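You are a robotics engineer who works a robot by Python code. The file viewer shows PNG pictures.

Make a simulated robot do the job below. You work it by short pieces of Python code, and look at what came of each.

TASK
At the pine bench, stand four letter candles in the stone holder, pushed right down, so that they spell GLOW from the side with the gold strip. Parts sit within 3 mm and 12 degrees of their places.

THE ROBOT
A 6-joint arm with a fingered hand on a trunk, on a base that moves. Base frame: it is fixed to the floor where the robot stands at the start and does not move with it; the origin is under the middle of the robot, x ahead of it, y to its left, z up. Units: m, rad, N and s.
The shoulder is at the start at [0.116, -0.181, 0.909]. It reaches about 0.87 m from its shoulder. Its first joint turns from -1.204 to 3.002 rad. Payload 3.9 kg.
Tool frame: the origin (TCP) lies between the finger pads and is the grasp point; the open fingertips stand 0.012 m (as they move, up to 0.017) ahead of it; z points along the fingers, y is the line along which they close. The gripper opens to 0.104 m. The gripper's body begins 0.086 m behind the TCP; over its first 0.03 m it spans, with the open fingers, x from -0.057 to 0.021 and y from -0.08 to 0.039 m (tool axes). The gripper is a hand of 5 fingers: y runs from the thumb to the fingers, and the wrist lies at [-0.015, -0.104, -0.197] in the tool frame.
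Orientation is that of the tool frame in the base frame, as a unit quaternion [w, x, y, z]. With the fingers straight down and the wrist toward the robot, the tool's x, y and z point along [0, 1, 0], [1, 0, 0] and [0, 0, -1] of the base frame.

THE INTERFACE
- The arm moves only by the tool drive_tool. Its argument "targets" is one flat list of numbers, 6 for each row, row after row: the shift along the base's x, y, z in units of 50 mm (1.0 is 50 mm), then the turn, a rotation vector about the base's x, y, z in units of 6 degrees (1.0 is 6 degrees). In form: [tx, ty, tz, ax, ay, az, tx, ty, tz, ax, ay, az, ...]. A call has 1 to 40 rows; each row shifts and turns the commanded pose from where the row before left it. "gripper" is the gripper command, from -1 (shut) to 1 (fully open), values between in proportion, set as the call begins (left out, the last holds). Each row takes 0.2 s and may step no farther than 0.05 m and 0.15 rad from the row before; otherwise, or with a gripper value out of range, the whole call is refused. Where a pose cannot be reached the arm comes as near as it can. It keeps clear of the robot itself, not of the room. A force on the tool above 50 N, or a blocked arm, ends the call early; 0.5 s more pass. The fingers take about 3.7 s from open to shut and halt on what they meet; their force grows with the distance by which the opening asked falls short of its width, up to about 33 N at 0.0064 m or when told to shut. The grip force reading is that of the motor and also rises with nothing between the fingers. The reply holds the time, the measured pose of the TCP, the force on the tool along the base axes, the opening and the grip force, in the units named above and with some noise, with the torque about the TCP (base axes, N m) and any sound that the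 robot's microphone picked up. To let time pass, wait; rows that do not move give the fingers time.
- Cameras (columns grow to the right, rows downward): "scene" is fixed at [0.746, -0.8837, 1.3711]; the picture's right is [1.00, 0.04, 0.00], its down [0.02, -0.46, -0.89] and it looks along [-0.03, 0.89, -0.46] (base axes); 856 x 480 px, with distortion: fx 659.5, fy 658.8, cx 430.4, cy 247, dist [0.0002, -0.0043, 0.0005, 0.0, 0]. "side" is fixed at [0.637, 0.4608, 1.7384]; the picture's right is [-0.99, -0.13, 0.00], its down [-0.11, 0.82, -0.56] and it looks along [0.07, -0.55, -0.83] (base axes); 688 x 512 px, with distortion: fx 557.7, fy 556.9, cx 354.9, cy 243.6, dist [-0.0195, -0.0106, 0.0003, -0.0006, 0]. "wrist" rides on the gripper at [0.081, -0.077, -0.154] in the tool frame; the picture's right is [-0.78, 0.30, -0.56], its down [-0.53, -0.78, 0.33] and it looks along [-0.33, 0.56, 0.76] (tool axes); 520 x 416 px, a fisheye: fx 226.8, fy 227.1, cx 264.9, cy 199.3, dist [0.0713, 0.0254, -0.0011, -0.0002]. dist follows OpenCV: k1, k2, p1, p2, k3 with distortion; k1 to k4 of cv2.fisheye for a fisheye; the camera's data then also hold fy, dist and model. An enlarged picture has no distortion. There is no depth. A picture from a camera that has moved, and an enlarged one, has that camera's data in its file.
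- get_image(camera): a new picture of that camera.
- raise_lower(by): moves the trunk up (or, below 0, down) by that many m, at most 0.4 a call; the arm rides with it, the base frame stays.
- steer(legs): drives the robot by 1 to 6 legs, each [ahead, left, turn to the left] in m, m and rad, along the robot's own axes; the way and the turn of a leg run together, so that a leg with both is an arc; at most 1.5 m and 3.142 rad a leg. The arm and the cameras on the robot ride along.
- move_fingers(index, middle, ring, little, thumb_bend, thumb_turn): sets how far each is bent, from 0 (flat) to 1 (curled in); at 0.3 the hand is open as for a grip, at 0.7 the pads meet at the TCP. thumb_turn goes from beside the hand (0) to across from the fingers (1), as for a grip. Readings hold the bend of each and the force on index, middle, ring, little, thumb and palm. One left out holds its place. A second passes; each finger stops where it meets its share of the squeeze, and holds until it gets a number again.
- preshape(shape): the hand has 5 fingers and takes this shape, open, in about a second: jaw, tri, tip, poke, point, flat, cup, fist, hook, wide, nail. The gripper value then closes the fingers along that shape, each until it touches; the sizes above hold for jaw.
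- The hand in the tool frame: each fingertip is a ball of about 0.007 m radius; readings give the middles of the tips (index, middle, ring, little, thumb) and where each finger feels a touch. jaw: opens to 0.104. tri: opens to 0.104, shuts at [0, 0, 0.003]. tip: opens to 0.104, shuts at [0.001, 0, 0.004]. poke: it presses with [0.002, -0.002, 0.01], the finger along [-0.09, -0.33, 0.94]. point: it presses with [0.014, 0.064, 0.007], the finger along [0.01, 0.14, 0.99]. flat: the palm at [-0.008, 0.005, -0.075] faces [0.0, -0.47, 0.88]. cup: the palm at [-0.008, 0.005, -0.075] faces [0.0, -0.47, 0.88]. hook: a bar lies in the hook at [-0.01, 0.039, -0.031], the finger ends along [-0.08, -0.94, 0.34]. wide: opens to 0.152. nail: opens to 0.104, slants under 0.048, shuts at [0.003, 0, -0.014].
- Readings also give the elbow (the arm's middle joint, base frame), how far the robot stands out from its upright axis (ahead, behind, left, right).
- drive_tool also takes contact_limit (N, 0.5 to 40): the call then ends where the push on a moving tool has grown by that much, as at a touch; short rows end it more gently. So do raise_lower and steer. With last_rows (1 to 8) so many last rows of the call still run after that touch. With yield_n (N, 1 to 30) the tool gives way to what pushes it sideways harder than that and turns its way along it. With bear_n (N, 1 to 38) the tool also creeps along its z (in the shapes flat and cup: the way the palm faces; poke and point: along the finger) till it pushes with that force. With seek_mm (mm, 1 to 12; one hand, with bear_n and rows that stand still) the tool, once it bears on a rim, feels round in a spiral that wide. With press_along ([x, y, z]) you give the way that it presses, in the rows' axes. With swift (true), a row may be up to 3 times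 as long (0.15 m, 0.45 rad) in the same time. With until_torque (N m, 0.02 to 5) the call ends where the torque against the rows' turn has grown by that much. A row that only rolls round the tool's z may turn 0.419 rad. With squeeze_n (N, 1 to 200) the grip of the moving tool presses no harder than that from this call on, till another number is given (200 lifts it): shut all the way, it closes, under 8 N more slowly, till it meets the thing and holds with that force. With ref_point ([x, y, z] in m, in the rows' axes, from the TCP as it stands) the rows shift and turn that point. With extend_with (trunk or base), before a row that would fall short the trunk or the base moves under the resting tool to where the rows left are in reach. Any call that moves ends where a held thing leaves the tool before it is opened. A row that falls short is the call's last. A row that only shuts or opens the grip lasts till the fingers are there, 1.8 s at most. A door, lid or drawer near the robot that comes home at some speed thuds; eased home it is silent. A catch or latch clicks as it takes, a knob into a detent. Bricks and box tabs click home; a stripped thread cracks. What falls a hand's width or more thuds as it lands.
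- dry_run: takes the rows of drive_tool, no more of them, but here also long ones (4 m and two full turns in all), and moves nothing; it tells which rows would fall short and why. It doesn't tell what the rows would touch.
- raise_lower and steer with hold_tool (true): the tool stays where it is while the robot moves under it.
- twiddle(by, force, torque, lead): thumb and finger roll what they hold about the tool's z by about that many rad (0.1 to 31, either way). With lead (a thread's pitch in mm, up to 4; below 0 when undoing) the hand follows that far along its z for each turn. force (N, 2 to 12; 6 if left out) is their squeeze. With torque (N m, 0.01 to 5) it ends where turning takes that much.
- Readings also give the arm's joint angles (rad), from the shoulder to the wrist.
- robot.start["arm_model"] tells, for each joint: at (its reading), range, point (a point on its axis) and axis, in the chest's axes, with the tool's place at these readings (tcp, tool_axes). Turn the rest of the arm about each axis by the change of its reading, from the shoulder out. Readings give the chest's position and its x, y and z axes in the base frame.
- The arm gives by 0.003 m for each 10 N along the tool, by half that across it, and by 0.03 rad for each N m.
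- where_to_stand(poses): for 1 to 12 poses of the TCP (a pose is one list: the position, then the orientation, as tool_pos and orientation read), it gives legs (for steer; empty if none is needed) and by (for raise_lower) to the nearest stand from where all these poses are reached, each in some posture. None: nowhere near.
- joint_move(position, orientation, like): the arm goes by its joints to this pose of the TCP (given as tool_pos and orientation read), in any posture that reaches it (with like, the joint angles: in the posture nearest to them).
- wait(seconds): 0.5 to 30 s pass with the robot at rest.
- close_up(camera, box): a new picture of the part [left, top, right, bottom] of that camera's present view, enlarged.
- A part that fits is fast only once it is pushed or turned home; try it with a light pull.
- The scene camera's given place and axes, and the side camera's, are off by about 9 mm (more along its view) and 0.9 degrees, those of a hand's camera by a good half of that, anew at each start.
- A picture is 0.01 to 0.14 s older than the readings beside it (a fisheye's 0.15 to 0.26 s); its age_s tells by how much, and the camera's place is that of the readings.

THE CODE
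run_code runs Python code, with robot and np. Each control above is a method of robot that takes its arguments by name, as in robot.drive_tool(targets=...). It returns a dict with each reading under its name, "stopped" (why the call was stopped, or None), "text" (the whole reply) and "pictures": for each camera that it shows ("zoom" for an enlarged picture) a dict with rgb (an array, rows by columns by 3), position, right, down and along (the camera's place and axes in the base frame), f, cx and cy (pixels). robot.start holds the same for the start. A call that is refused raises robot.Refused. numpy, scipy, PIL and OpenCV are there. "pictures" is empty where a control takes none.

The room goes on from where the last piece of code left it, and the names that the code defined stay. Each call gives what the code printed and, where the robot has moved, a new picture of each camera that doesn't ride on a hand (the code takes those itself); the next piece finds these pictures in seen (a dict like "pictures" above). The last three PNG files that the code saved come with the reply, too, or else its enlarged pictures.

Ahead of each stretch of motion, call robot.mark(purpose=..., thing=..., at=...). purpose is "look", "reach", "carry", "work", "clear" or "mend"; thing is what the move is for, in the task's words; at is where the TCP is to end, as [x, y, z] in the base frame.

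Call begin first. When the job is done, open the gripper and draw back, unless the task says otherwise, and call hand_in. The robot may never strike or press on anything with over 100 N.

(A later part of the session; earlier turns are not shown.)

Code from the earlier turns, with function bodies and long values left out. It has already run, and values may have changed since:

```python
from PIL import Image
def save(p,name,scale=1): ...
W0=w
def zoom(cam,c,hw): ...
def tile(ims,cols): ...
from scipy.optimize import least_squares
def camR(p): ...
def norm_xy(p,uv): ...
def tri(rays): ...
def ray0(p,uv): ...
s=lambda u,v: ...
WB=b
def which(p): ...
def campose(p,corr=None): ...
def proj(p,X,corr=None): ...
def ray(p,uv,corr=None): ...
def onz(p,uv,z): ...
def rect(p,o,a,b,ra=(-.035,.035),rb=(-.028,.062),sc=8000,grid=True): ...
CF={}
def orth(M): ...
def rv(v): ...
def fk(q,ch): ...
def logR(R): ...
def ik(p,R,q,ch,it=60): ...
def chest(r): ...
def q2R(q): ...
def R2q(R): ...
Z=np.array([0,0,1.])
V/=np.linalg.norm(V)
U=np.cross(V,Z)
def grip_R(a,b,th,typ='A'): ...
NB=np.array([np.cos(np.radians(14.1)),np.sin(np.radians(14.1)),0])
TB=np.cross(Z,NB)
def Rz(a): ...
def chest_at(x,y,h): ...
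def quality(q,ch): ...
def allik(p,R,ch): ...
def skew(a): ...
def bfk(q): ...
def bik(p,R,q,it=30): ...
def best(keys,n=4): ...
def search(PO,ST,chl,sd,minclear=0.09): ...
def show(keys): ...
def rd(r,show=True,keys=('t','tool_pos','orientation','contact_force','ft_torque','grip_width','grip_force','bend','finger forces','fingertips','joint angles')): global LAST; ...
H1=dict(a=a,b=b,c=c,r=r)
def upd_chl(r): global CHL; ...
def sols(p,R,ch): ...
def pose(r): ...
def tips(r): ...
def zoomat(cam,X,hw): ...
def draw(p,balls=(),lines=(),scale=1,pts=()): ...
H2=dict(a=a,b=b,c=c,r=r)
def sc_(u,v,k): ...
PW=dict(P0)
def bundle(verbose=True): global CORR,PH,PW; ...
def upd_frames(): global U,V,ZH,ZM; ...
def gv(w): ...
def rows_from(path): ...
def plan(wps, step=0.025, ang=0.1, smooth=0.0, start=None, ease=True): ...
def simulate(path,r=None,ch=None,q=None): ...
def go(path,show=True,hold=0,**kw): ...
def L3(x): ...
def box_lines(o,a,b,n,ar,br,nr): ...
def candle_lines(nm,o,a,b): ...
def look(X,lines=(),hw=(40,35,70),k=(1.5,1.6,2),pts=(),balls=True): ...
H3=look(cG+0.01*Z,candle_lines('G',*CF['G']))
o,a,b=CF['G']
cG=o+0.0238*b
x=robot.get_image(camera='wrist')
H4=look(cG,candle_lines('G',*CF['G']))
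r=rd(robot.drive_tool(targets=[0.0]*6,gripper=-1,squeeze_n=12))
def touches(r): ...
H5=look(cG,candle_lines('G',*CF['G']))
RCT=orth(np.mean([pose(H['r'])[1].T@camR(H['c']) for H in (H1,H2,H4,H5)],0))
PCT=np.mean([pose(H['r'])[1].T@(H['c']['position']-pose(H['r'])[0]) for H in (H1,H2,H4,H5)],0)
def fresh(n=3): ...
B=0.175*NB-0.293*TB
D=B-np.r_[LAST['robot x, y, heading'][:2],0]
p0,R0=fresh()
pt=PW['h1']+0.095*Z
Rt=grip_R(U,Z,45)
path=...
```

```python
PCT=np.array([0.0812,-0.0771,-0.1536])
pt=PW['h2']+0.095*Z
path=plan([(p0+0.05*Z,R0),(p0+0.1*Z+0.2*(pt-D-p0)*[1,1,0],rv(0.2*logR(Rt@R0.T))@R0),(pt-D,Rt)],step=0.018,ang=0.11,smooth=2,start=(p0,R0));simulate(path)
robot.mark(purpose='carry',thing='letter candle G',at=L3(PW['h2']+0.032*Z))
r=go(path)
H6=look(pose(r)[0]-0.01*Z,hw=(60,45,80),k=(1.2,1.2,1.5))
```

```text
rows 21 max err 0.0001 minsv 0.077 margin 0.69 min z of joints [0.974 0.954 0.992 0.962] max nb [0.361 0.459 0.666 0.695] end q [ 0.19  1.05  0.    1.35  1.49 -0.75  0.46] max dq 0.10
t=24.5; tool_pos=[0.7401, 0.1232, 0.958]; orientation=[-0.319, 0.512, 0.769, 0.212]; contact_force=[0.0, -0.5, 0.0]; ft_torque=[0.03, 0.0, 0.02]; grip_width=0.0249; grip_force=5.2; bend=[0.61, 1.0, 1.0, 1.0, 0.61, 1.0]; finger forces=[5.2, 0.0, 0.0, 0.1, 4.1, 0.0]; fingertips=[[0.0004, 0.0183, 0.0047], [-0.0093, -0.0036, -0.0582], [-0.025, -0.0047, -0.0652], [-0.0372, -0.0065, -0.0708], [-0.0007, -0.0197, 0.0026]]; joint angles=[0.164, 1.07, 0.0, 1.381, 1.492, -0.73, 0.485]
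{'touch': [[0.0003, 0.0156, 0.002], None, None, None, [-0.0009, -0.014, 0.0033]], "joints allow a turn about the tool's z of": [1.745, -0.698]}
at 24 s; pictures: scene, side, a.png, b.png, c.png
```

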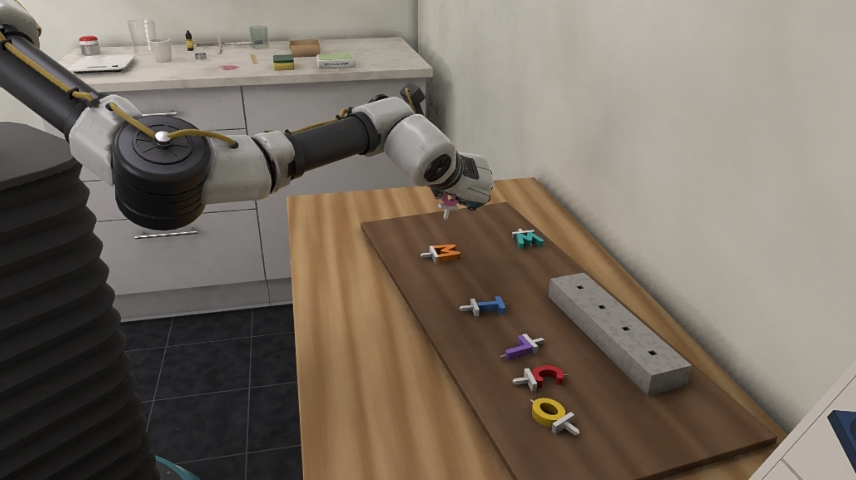

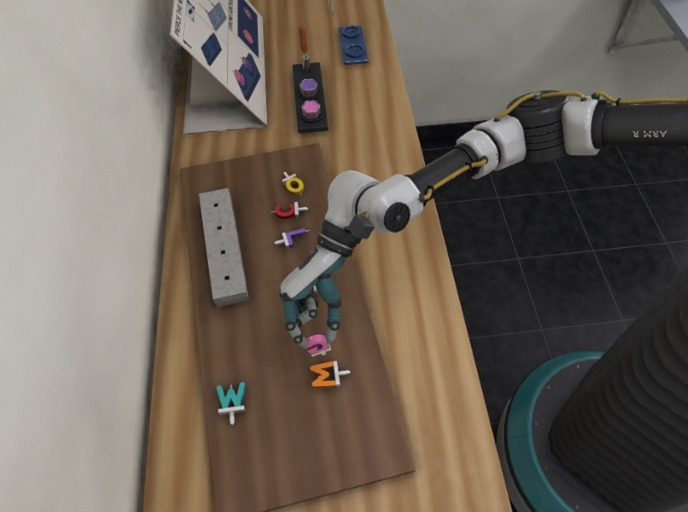

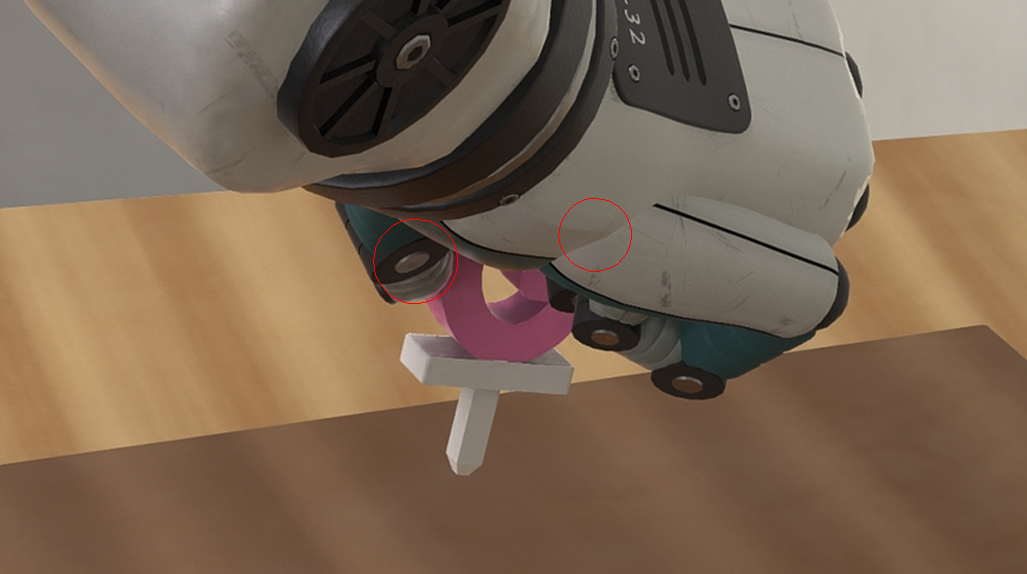

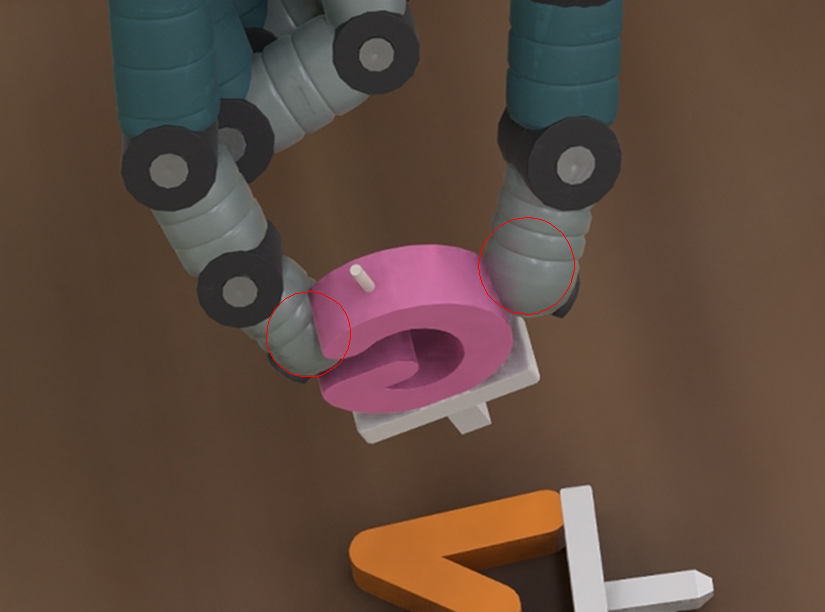

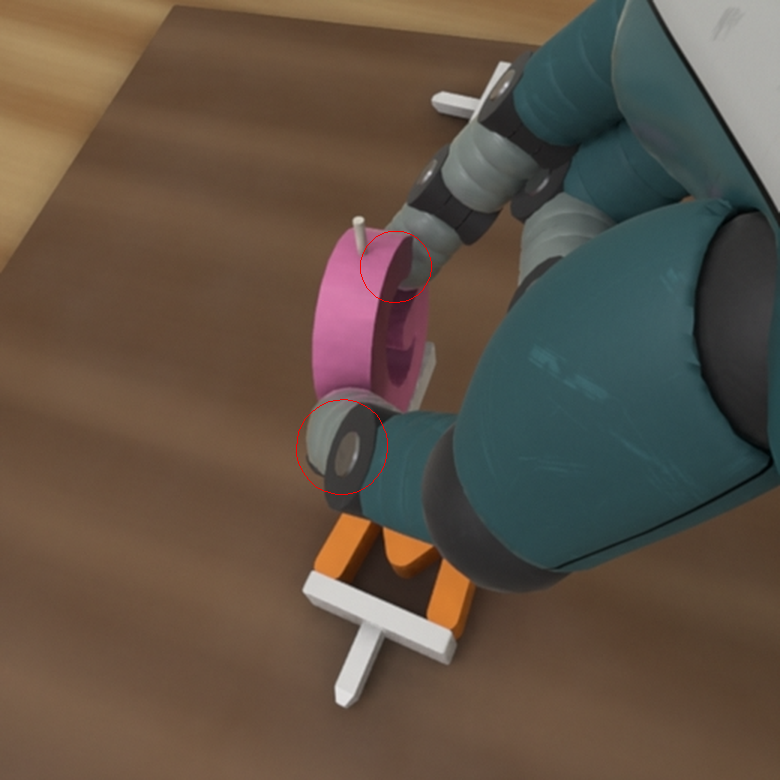

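```python
def fit_candle(obs,init):
    o0,R0=init
    def res(x):
        R=rv(x[3:])@R0;out=[]
        for p_,k,m,uv in obs:
            X=o0+x[:3]+R@(np.array(m)/1000);dist=np.linalg.norm(X-campose(p_)[0])
            out.append((proj(p_,X)-sc_(*uv,k))*dist/p_['f']*1000*(0.3 if which(p_)=='wrist' else 1))
        return np.concatenate(out)
    so=least_squares(res,np.zeros(6),x_scale=[.001]*3+[.03]*3);print('fit res mm',np.linalg.norm(so.fun.reshape(-1,2),axis=1).round(2))
    return o0+so.x[:3],rv(so.x[3:])@R0
def ob(H,n,k,lst): return [(H[n],k,m,uv) for m,uv in lst]
p1,R1=fresh();print(p1,pose(LAST)[0],pt-D)
obs=ob(H6,'a',1.2,[((-16,6,6),(425,357)),((-16,0,6),(420,383)),((16,6,6),(573,366)),((16,0,6),(568,393)),((-16,6,-6),(406,335)),((-16,0,-6),(400,359)),((0,-20,0),(463,471))])+ob(H6,'b',1.2,[((0,54,0),(356,270)),((-16,0,-6),(539,379)),((16,0,-6),(370,443))])+ob(H6,'c',1.5,[((0,54,0),(358,220))])
RT=np.array([U,Z,-V]).T
oc,Rc=fit_candle(obs,(p1-0.025*Z,RT));print(oc,'rot err in candle axes deg',np.degrees(logR(RT.T@Rc)))
print('tips in candle',(tips(LAST)[[0,4]]-oc)@Rc*1000,'touch',(touches(LAST)-oc)@Rc*1000)
```

```text
[0.7417 0.1235 0.9588] [0.7401 0.1232 0.958 ] [0.7407 0.1229 0.9594]
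fit res mm [0.74 0.31 0.73 0.48 0.73 0.42 0.48 0.26 0.73 0.27 0.98]
[0.7347 0.1272 0.9274] rot err in candle axes deg [  0.222    1.2832 -13.0698]
tips in candle [[ 14.9374  31.8065   2.2893]
 [-22.2747  23.9288   3.9694]] touch [[ 11.8608  32.9929   4.2173]
 [-16.5731  24.5938   3.7063]]
at 24 s; pictures: none, as the robot has not moved
```

```python
GH=(R1.T@(oc-p1),R1.T@Rc)   # candle pose in hand
d=Rz(-LAST['robot x, y, heading'][2])@D
r=rd(robot.steer(legs=[[float(d[0]),float(d[1]),0.0]]));print(r['robot x, y, heading'],B)
p1,R1=fresh();oc=p1+R1@GH[0];Rc=R1@GH[1]
H7=look(p1-0.015*Z,candle_lines('G',oc,Rc[:,0],Rc[:,1]),hw=(70,35,60),k=(1.5,1.6,1.5),balls=False)
```

```text
t=27.7; tool_pos=[0.9803, -0.1151, 0.958]; orientation=[-0.317, 0.511, 0.77, 0.211]; contact_force=[-0.3, -0.5, -0.2]; ft_torque=[0.02, -0.02, -0.02]; grip_width=0.0249; grip_force=5.1; bend=[0.61, 1.0, 1.0, 1.0, 0.61, 1.0]; finger forces=[5.1, 0.1, 0.0, 0.0, 4.2, 0.1]; fingertips=[[0.0004, 0.0183, 0.0047], [-0.0093, -0.0036, -0.0582], [-0.025, -0.0047, -0.0652], [-0.0372, -0.0065, -0.0708], [-0.0007, -0.0197, 0.0026]]; joint angles=[0.162, 1.07, 0.0, 1.382, 1.491, -0.728, 0.485]
{'touch': [[0.001, 0.0167, 0.002], None, None, None, [-0.0013, -0.0137, 0.0029]]}
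[0.2415, -0.2457, 0.966] [ 0.2411 -0.2415  0.    ]
at 28 s; pictures: scene, side, a.png, b.png, c.png
```

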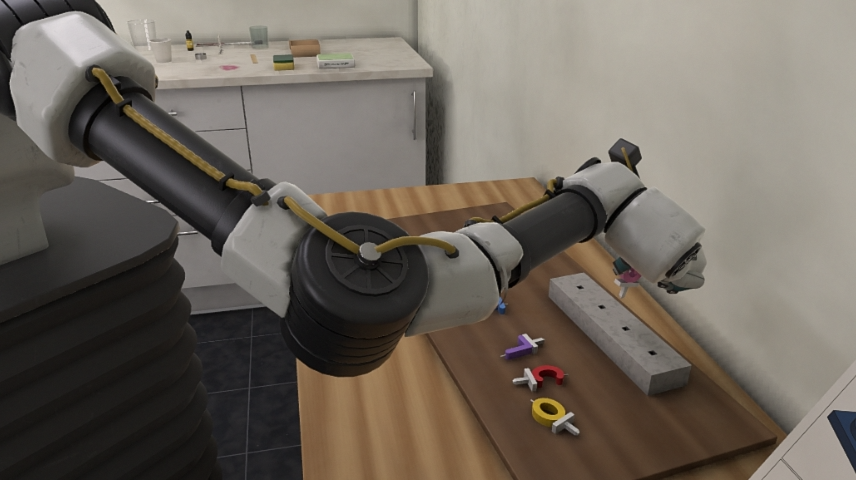

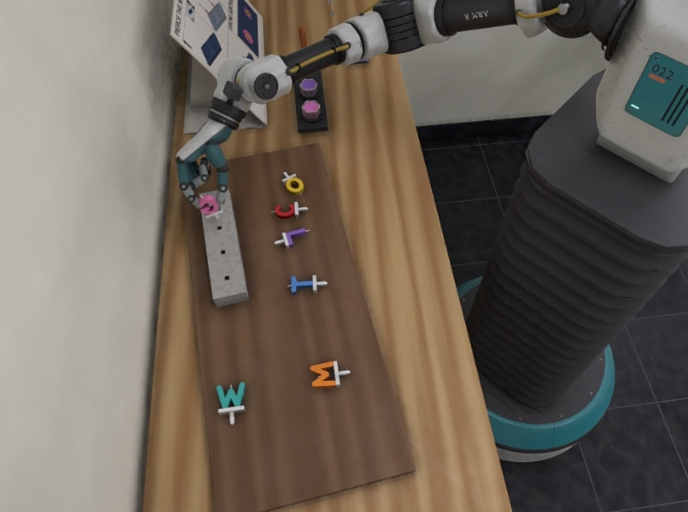

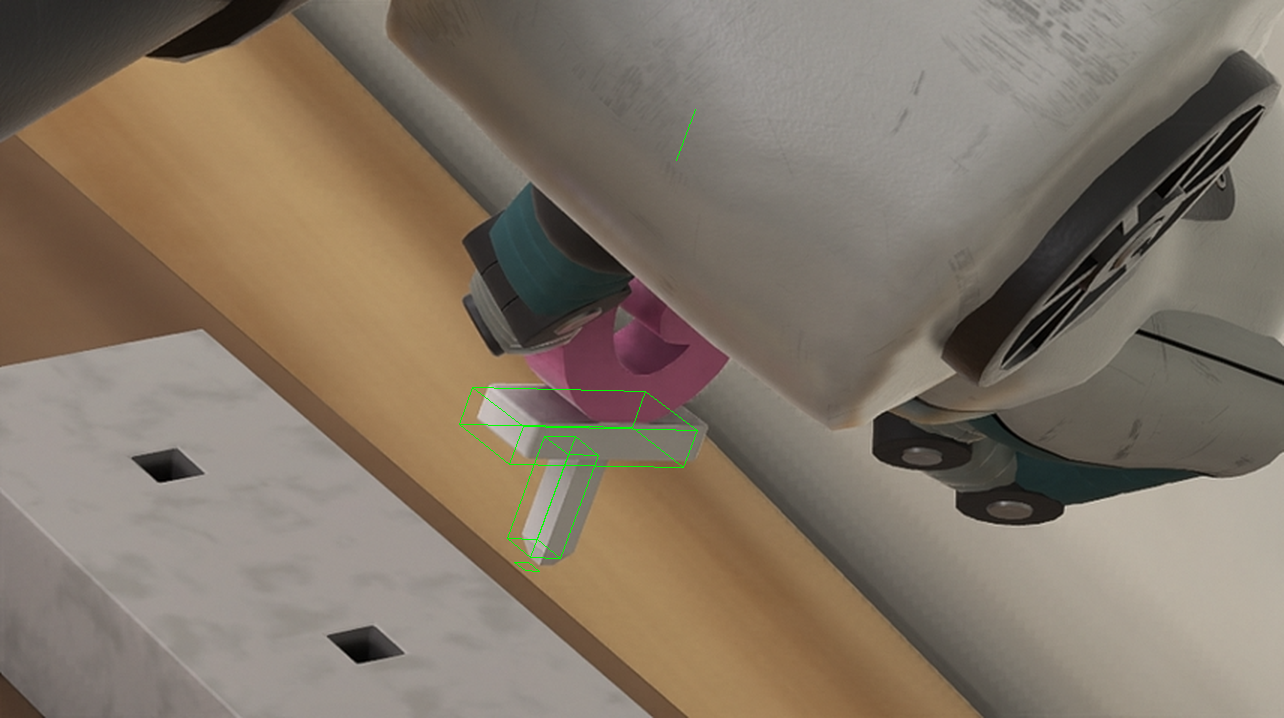

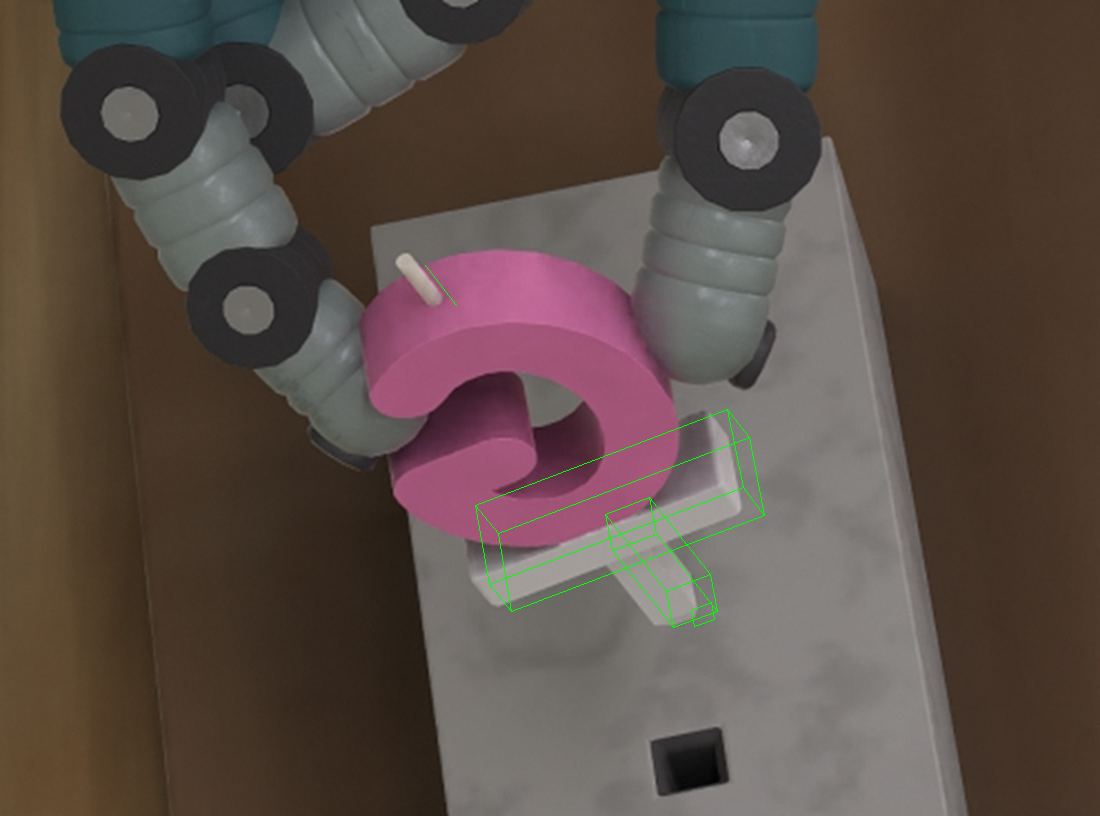

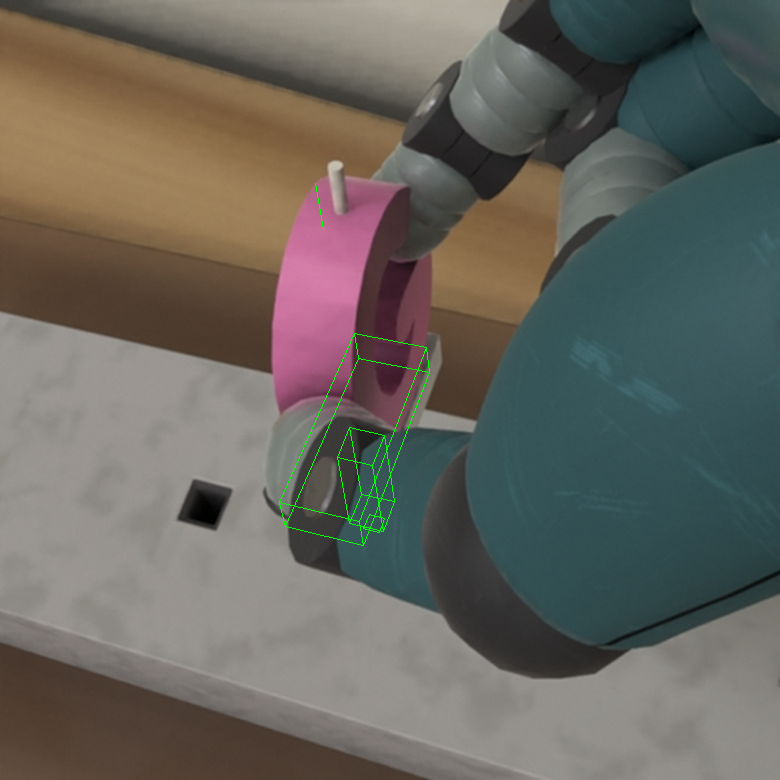

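```python
upd_chl(LAST)
obs=ob(H7,'a',1.5,[((-16,6,6),(541,421)),((-16,0,6),(527,459)),((16,6,6),(709,424)),((16,0,6),(696,460)),((-16,6,-6),(490,383)),((-16,0,-6),(476,420)),((0,-20,0),(543,562))])+ob(H7,'b',1.6,[((0,54,0),(403,260)),((-16,0,-6),(743,511)),((16,0,-6),(495,607)),((-16,6,-6),(724,484)),((16,6,-6),(472,578)),((-16,6,6),(708,409)),((0,-20,0),(685,616))])
oc,Rc=fit_candle(obs,(oc,Rc));print(oc,np.degrees(logR(RT.T@Rc)))
p1,R1=fresh();GH=(R1.T@(oc-p1),R1.T@Rc)
def hand_for(o,Rcand):
    R=Rcand@GH[1].T;return o-R@GH[0],R
tg=hand_for(PW['h2']+0.025*Z,RT)
path=plan([tg],step=0.008,ang=0.05,smooth=1.5,start=(p1,R1));simulate(path)
r=go(path,hold=1)
def cur():
    p1,R1=fresh();return p1+R1@GH[0],R1@GH[1]
def hole_lines(h): return box_lines(PW[h],U,V,Z,(-.004,.004),(-.004,.004),(0,0))
oc,Rc=cur();print(oc-PW['h2'],np.degrees(logR(RT.T@Rc)))
H8=look(oc+0.008*Z,candle_lines('G',oc,Rc[:,0],Rc[:,1])+hole_lines('h2'),hw=(60,35,60),k=(1.5,1.6,1.5),balls=False)
```

```text
fit res mm [0.32 0.2  0.37 0.28 0.27 0.2  0.3  0.12 0.27 0.45 0.16 0.58 0.44 0.44]
[ 0.974  -0.1119  0.9275] [  0.4451   2.2238 -12.9182]
rows 7 max err 0.0000 minsv 0.052 margin 1.11 min z of joints [1.101 1.076 1.023 1.   ] max nb [0.536 0.634 0.84  0.868] end q [-0.01  1.04  0.    1.4   1.57 -0.38  0.28] max dq 0.07
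t=30.0; tool_pos=[0.9788, -0.1276, 0.9205]; orientation=[-0.249, 0.489, 0.779, 0.302]; contact_force=[0.4, 0.0, -1.9]; ft_torque=[0.0, -0.02, -0.01]; grip_width=0.0249; grip_force=5.4; bend=[0.61, 1.0, 1.0, 1.0, 0.61, 1.0]; finger forces=[5.1, 0.0, 0.1, 0.0, 4.2, 0.0]; fingertips=[[0.0004, 0.0183, 0.0047], [-0.0093, -0.0036, -0.0582], [-0.025, -0.0047, -0.0652], [-0.0372, -0.0065, -0.0708], [-0.0007, -0.0197, 0.0026]]; joint angles=[-0.031, 1.056, 0.0, 1.433, 1.541, -0.353, 0.325]
{'touch': [[0.0001, 0.0159, 0.0019], None, None, None, [-0.0011, -0.0137, 0.0027]], "joints allow a turn about the tool's z of": [0.0, 0.0]}
[ 0.0001 -0.0004  0.0257] [ 0.1232 -0.183   0.209 ]
at 30 s; pictures: scene, side, a.png, b.png, c.png
```

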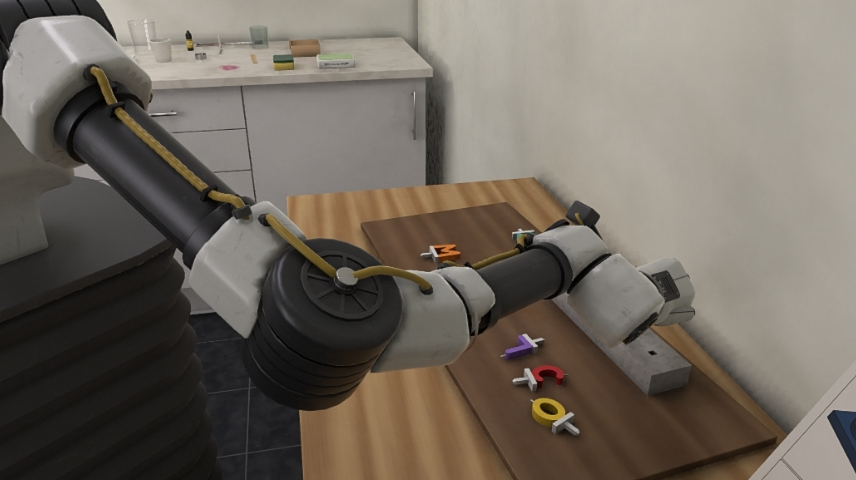

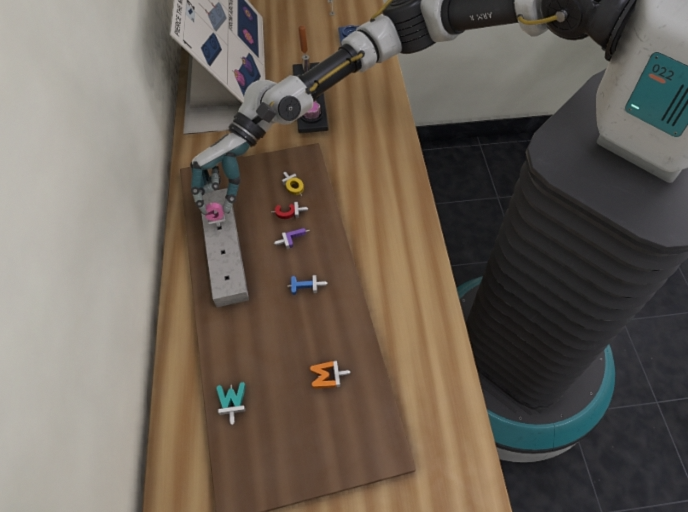

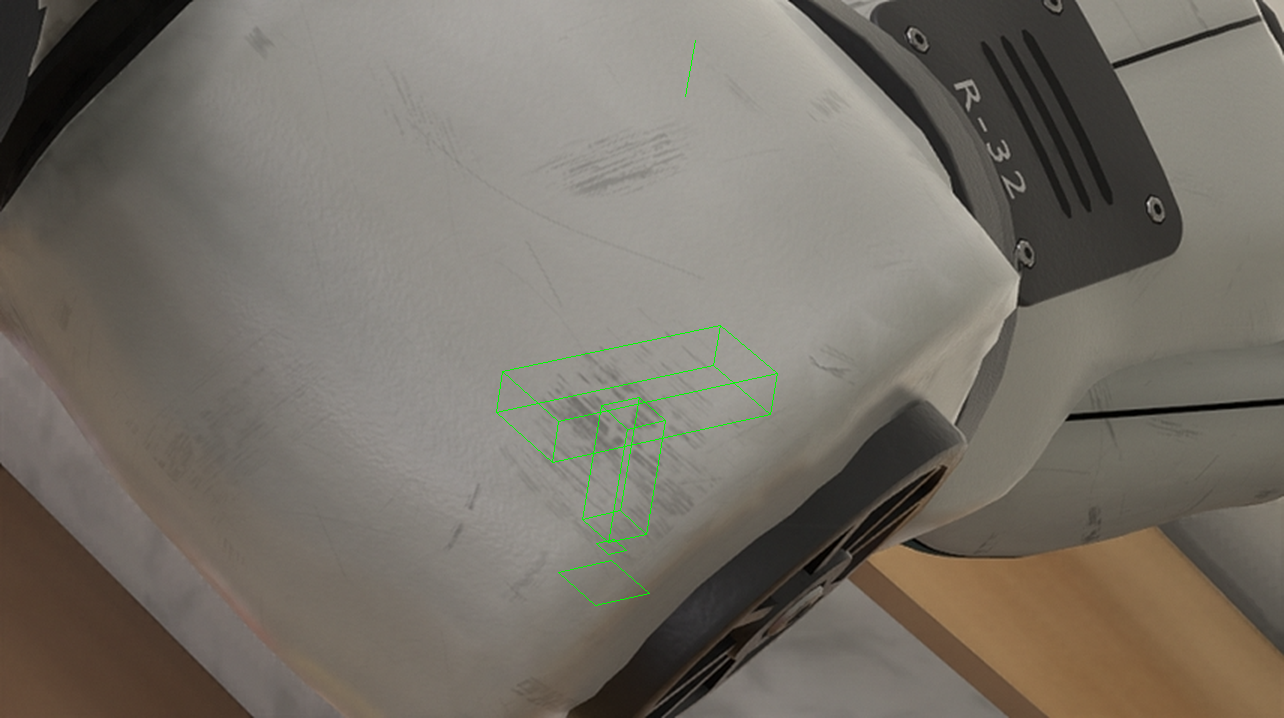

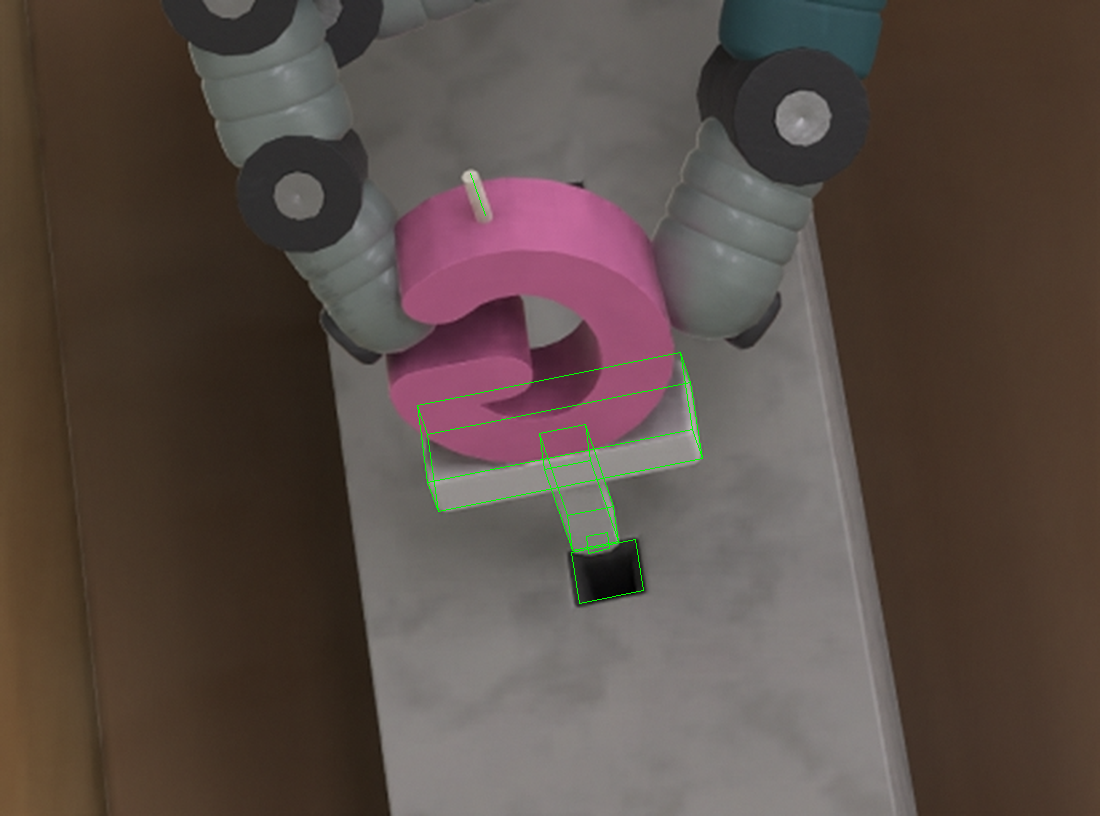

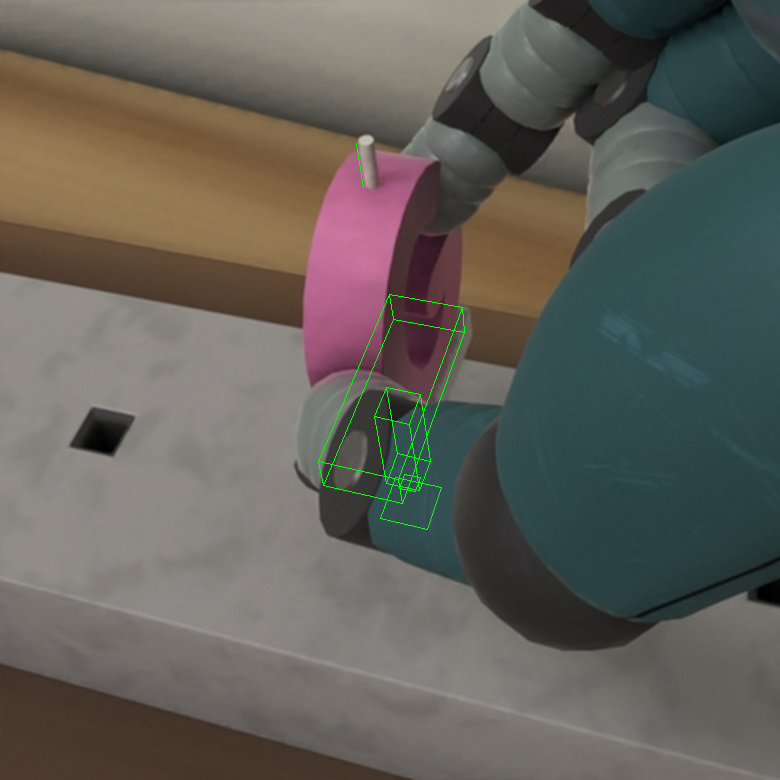

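```python
def shift(d,n,hold=0,**kw):
    return rd(robot.drive_tool(targets=[float(x) for x in list(np.array(d)/n/0.05)+[0,0,0]]*n+[0.0]*6*hold,**kw))
r=shift([0,0.0003,-0.020],10,hold=0,contact_limit=3)
oc,Rc=cur();print(oc-PW['h2'],np.degrees(logR(RT.T@Rc)))
def look2(X,lines=(),cams=('side','wrist'),hw=dict(side=35,scene=55,wrist=60),k=dict(side=1.6,scene=1.5,wrist=1.5),balls=False):
    T=tips(LAST);bl=[(T[0],0.007),(T[4],0.008)] if balls else [];H=dict(r=LAST)
    for c in cams:
        n=dict(scene='a',side='b',wrist='c')[c];H[n]=zoomat(c,X,hw[c]);Image.fromarray(draw(H[n],bl,lines,k[c])).save(n+'.png')
    return H
H9=look2(oc+0.015*Z,candle_lines('G',oc,Rc[:,0],Rc[:,1]))
```

```text
t=32.4; tool_pos=[0.9792, -0.1282, 0.9]; orientation=[-0.25, 0.489, 0.779, 0.302]; contact_force=[-0.2, -0.6, 0.6]; ft_torque=[0.0, -0.02, 0.02]; grip_width=0.0249; grip_force=5.4; bend=[0.61, 1.0, 1.0, 1.0, 0.6, 1.0]; finger forces=[5.2, 0.1, 0.0, 0.0, 4.1, 0.0]; fingertips=[[0.0004, 0.0183, 0.0047], [-0.0093, -0.0036, -0.0582], [-0.025, -0.0047, -0.0652], [-0.0372, -0.0065, -0.0708], [-0.0007, -0.0197, 0.0026]]; joint angles=[0.003, 1.007, 0.0, 1.374, 1.599, -0.374, 0.208]
{'touch': [[-0.0001, 0.016, 0.0022], None, None, None, [-0.0013, -0.0142, 0.0029]], "joints allow a turn about the tool's z of": [0.0, 0.0]}
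[ 0.0025 -0.001   0.0061] [ 0.1032 -0.2349  0.1459]
at 32 s; pictures: scene, side, b.png, c.png
```

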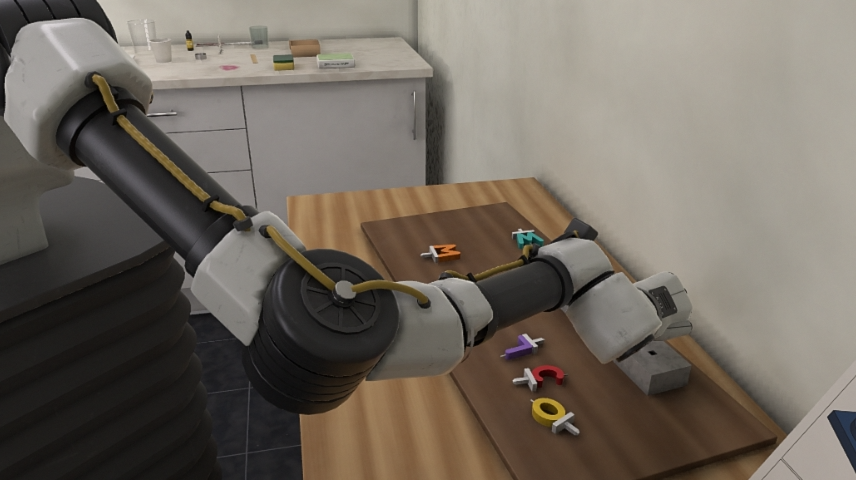

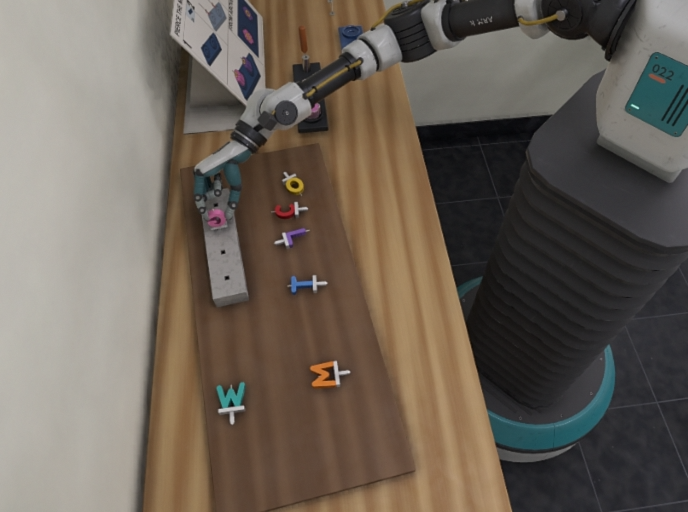

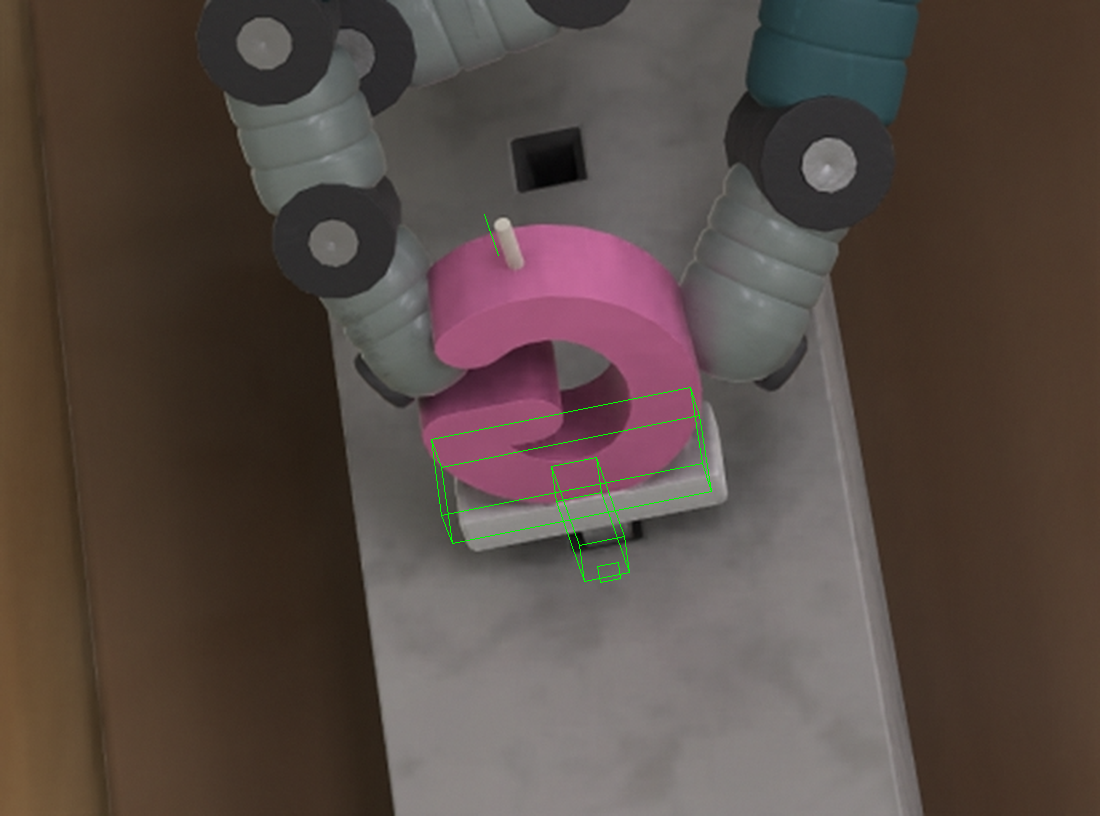

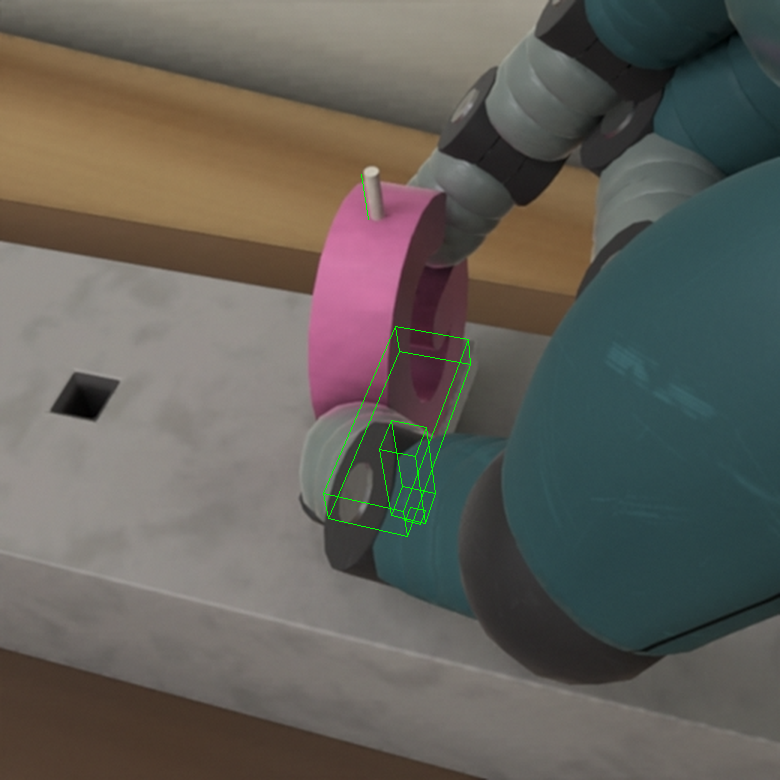

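```python
for i in range(5): print(fresh(1)[0])
print(pose(LAST)[0],tg[0]-0.02*Z)
print([ (H['c']['position']-camR(H['c'])@RCT.T@PCT, pose(H['r'])[0]) for H in (H7,H8,H9)])
```

```text
[ 0.9808 -0.1289  0.9011]
[ 0.9808 -0.1289  0.9011]
[ 0.9808 -0.1289  0.9011]
[ 0.9808 -0.1289  0.9011]
[ 0.9808 -0.1289  0.9011]
[ 0.9792 -0.1282  0.9   ] [ 0.9784 -0.1279  0.9   ]
[(array([ 0.9788, -0.1159,  0.9582]), array([ 0.9803, -0.1151,  0.958 ])), (array([ 0.9784, -0.1283,  0.9207]), array([ 0.9788, -0.1276,  0.9205])), (array([ 0.9808, -0.1289,  0.9011]), array([ 0.9792, -0.1282,  0.9   ]))]
at 32 s; pictures: none, as the robot has not moved
```

```python
CMD=[np.array([0.9788,-0.1281,0.9002]),tg[1]]
def run(path,hold=0,show=True,**kw):
    global CMD
    r=go(path,show=False,hold=hold,**kw);p,R=pose(r)
    CMD=[path[-1][0].copy(),path[-1][1].copy()]
    print('t',r['t'],'stopped:',r['stopped'],'| meas-cmd mm',((p-CMD[0])*1000).round(1),'deg',np.degrees(logR(R@CMD[1].T)).round(1),'F',r['contact_force'],r.get('mean force'),'w',r['grip_width'],'gf',r['grip_force'],r['finger forces'],'q',r['joint angles'])
    ex={k:r[k] for k in r if k not in robot.start and k not in('pictures','mean force') and 'joints allow' not in k}
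    if ex: print(ex)
    xs=[l for l in r['text'].split('\n') if ':' not in l]
    if xs: print(xs)
    if r['stopped']: CMD=[p,R]
    return r
def line(d,n): return [(CMD[0]+np.array(d)*i/n,CMD[1]) for i in range(n+1)]
r=run(line([0,0,-0.004],4),hold=2,contact_limit=2)
H10=look2(PW['h2']+0.02*Z,candle_lines('G',PW['h2'],U,Z),cams=('side',))
```

```text
t 33.8 stopped: None | meas-cmd mm [-0.1  0.4  1. ] deg [ 0.2 -0.  -0.2] F [-0.4, -1.4, 0.0] [-0.49, 0.01, -0.26] w 0.0249 gf 5.8 [5.0, 0.0, 0.0, 0.1, 4.1, 0.0] q [0.012, 0.997, 0.0, 1.361, 1.604, -0.379, 0.19]
{'touch': [[-0.0002, 0.016, 0.0021], None, None, None, [-0.0009, -0.014, 0.0036]]}
at 34 s; pictures: scene, side, b.png
```

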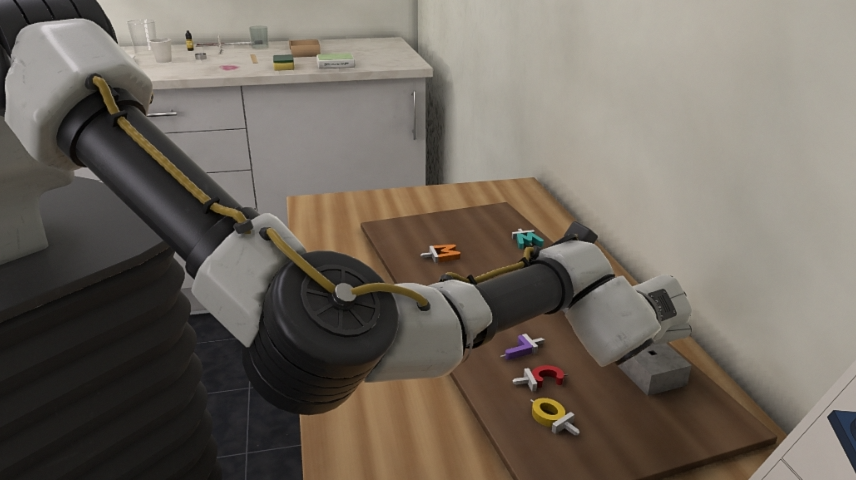

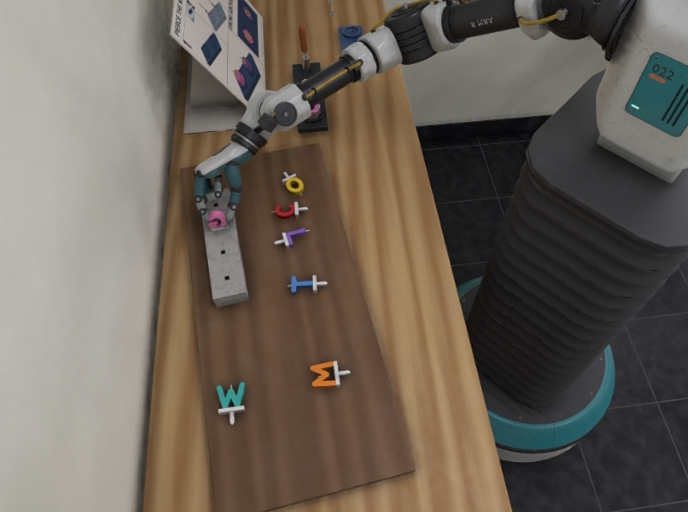

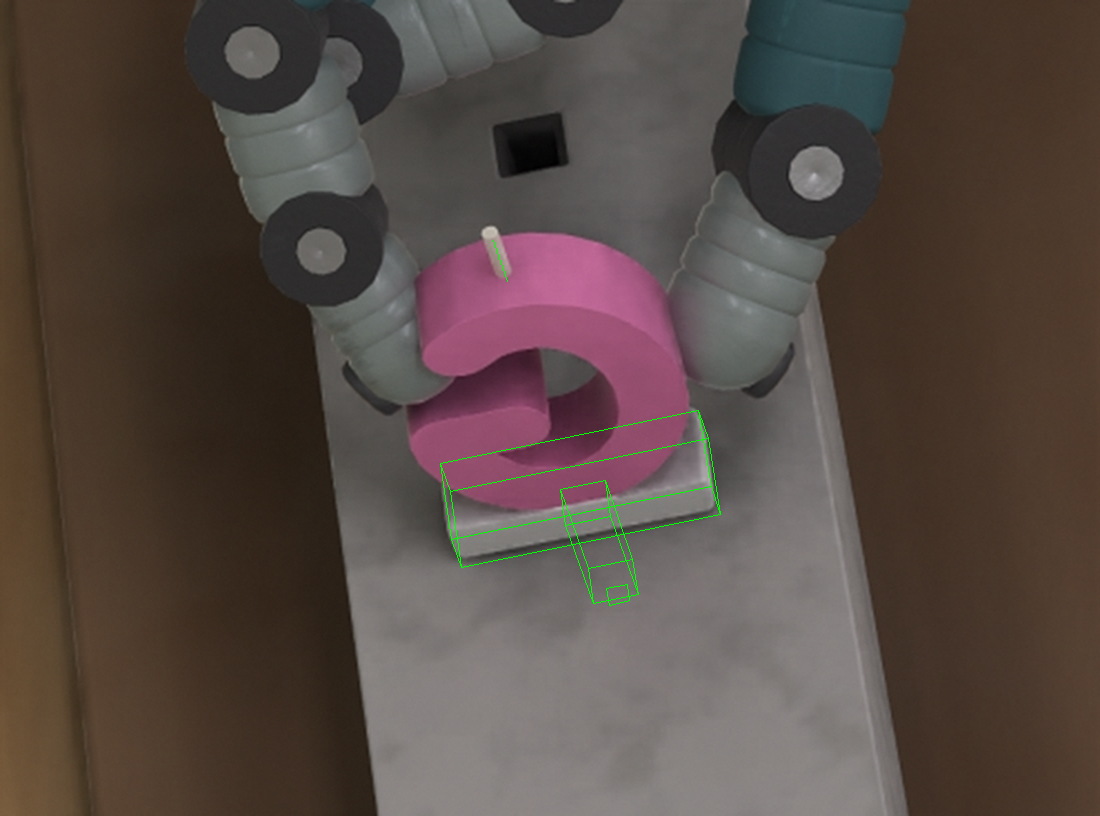

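```python
BALL=np.array([0,-0.0004,0.0036])
Rrg=grip_R(-V,Z,80);prg=PW['h2']+0.0425*Z-Rrg@BALL
path=plan([(prg,Rrg)],step=0.01,ang=0.12,smooth=1.5,start=CMD);simulate(path)
print(robot.dry_run(targets=rows_from(path))['text'])
for p_,R_ in path[::3]: print(((p_+np.array([[0,0.032,0.0035],[0,-0.033,0.0035],[-0.01,0.0,-0.04],[-0.012,0.025,-0.035]])@R_.T-PW['h2'])@RT*1000).round(0).tolist())
Rfin=grip_R(U,Z,80);pfin=PW['h1']+0.0425*Z-Rfin@BALL
o_=simulate(path);simulate(plan([(prg+0.035*Z,Rrg),(pfin+0.035*Z,Rfin),(pfin,Rfin)],start=(prg,Rrg)),q=o_[-1][0]);
```

```text
rows 16 max err 0.0001 minsv 0.053 margin 0.32 min z of joints [1.01  1.004 0.999 0.976] max nb [0.563 0.654 0.857 0.869] end q [ 0.81  0.35  0.    0.81 -0.42 -1.69  1.9 ] max dq 0.40
every row is in reach
fingertips at the last pose, as now bent (base frame): [[0.989, -0.139, 0.906], [0.962, -0.126, 0.966], [0.945, -0.131, 0.97], [0.933, -0.135, 0.972], [0.973, -0.104, 0.907]]
[[28.0, 37.0, 4.0], [-35.0, 22.0, 2.0], [-10.0, 53.0, 41.0], [16.0, 54.0, 39.0]]
[[28.0, 36.0, 11.0], [-34.0, 27.0, -6.0], [-15.0, 57.0, 37.0], [10.0, 56.0, 42.0]]
[[25.0, 35.0, 19.0], [-29.0, 33.0, -16.0], [-20.0, 64.0, 29.0], [1.0, 60.0, 42.0]]
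[[19.0, 36.0, 27.0], [-21.0, 38.0, -24.0], [-23.0, 71.0, 20.0], [-7.0, 65.0, 39.0]]
[[11.0, 38.0, 31.0], [-12.0, 41.0, -30.0], [-22.0, 78.0, 10.0], [-14.0, 71.0, 34.0]]
[[1.0, 42.0, 32.0], [-1.0, 42.0, -32.0], [-18.0, 83.0, 2.0], [-18.0, 78.0, 27.0]]
rows 16 max err 0.0001 minsv 0.053 margin 0.32 min z of joints [1.01  1.004 0.999 0.976] max nb [0.563 0.654 0.857 0.869] end q [ 0.81  0.35  0.    0.81 -0.42 -1.69  1.9 ] max dq 0.40
rows 19 max err 0.0000 minsv 0.083 margin 0.25 min z of joints [1.037 1.042 1.102 1.059] max nb [0.566 0.658 0.857 0.869] end q [ 0.25  0.91  0.    1.38  0.74 -1.03  0.52] max dq 0.11
at 34 s; pictures: scene, side
```

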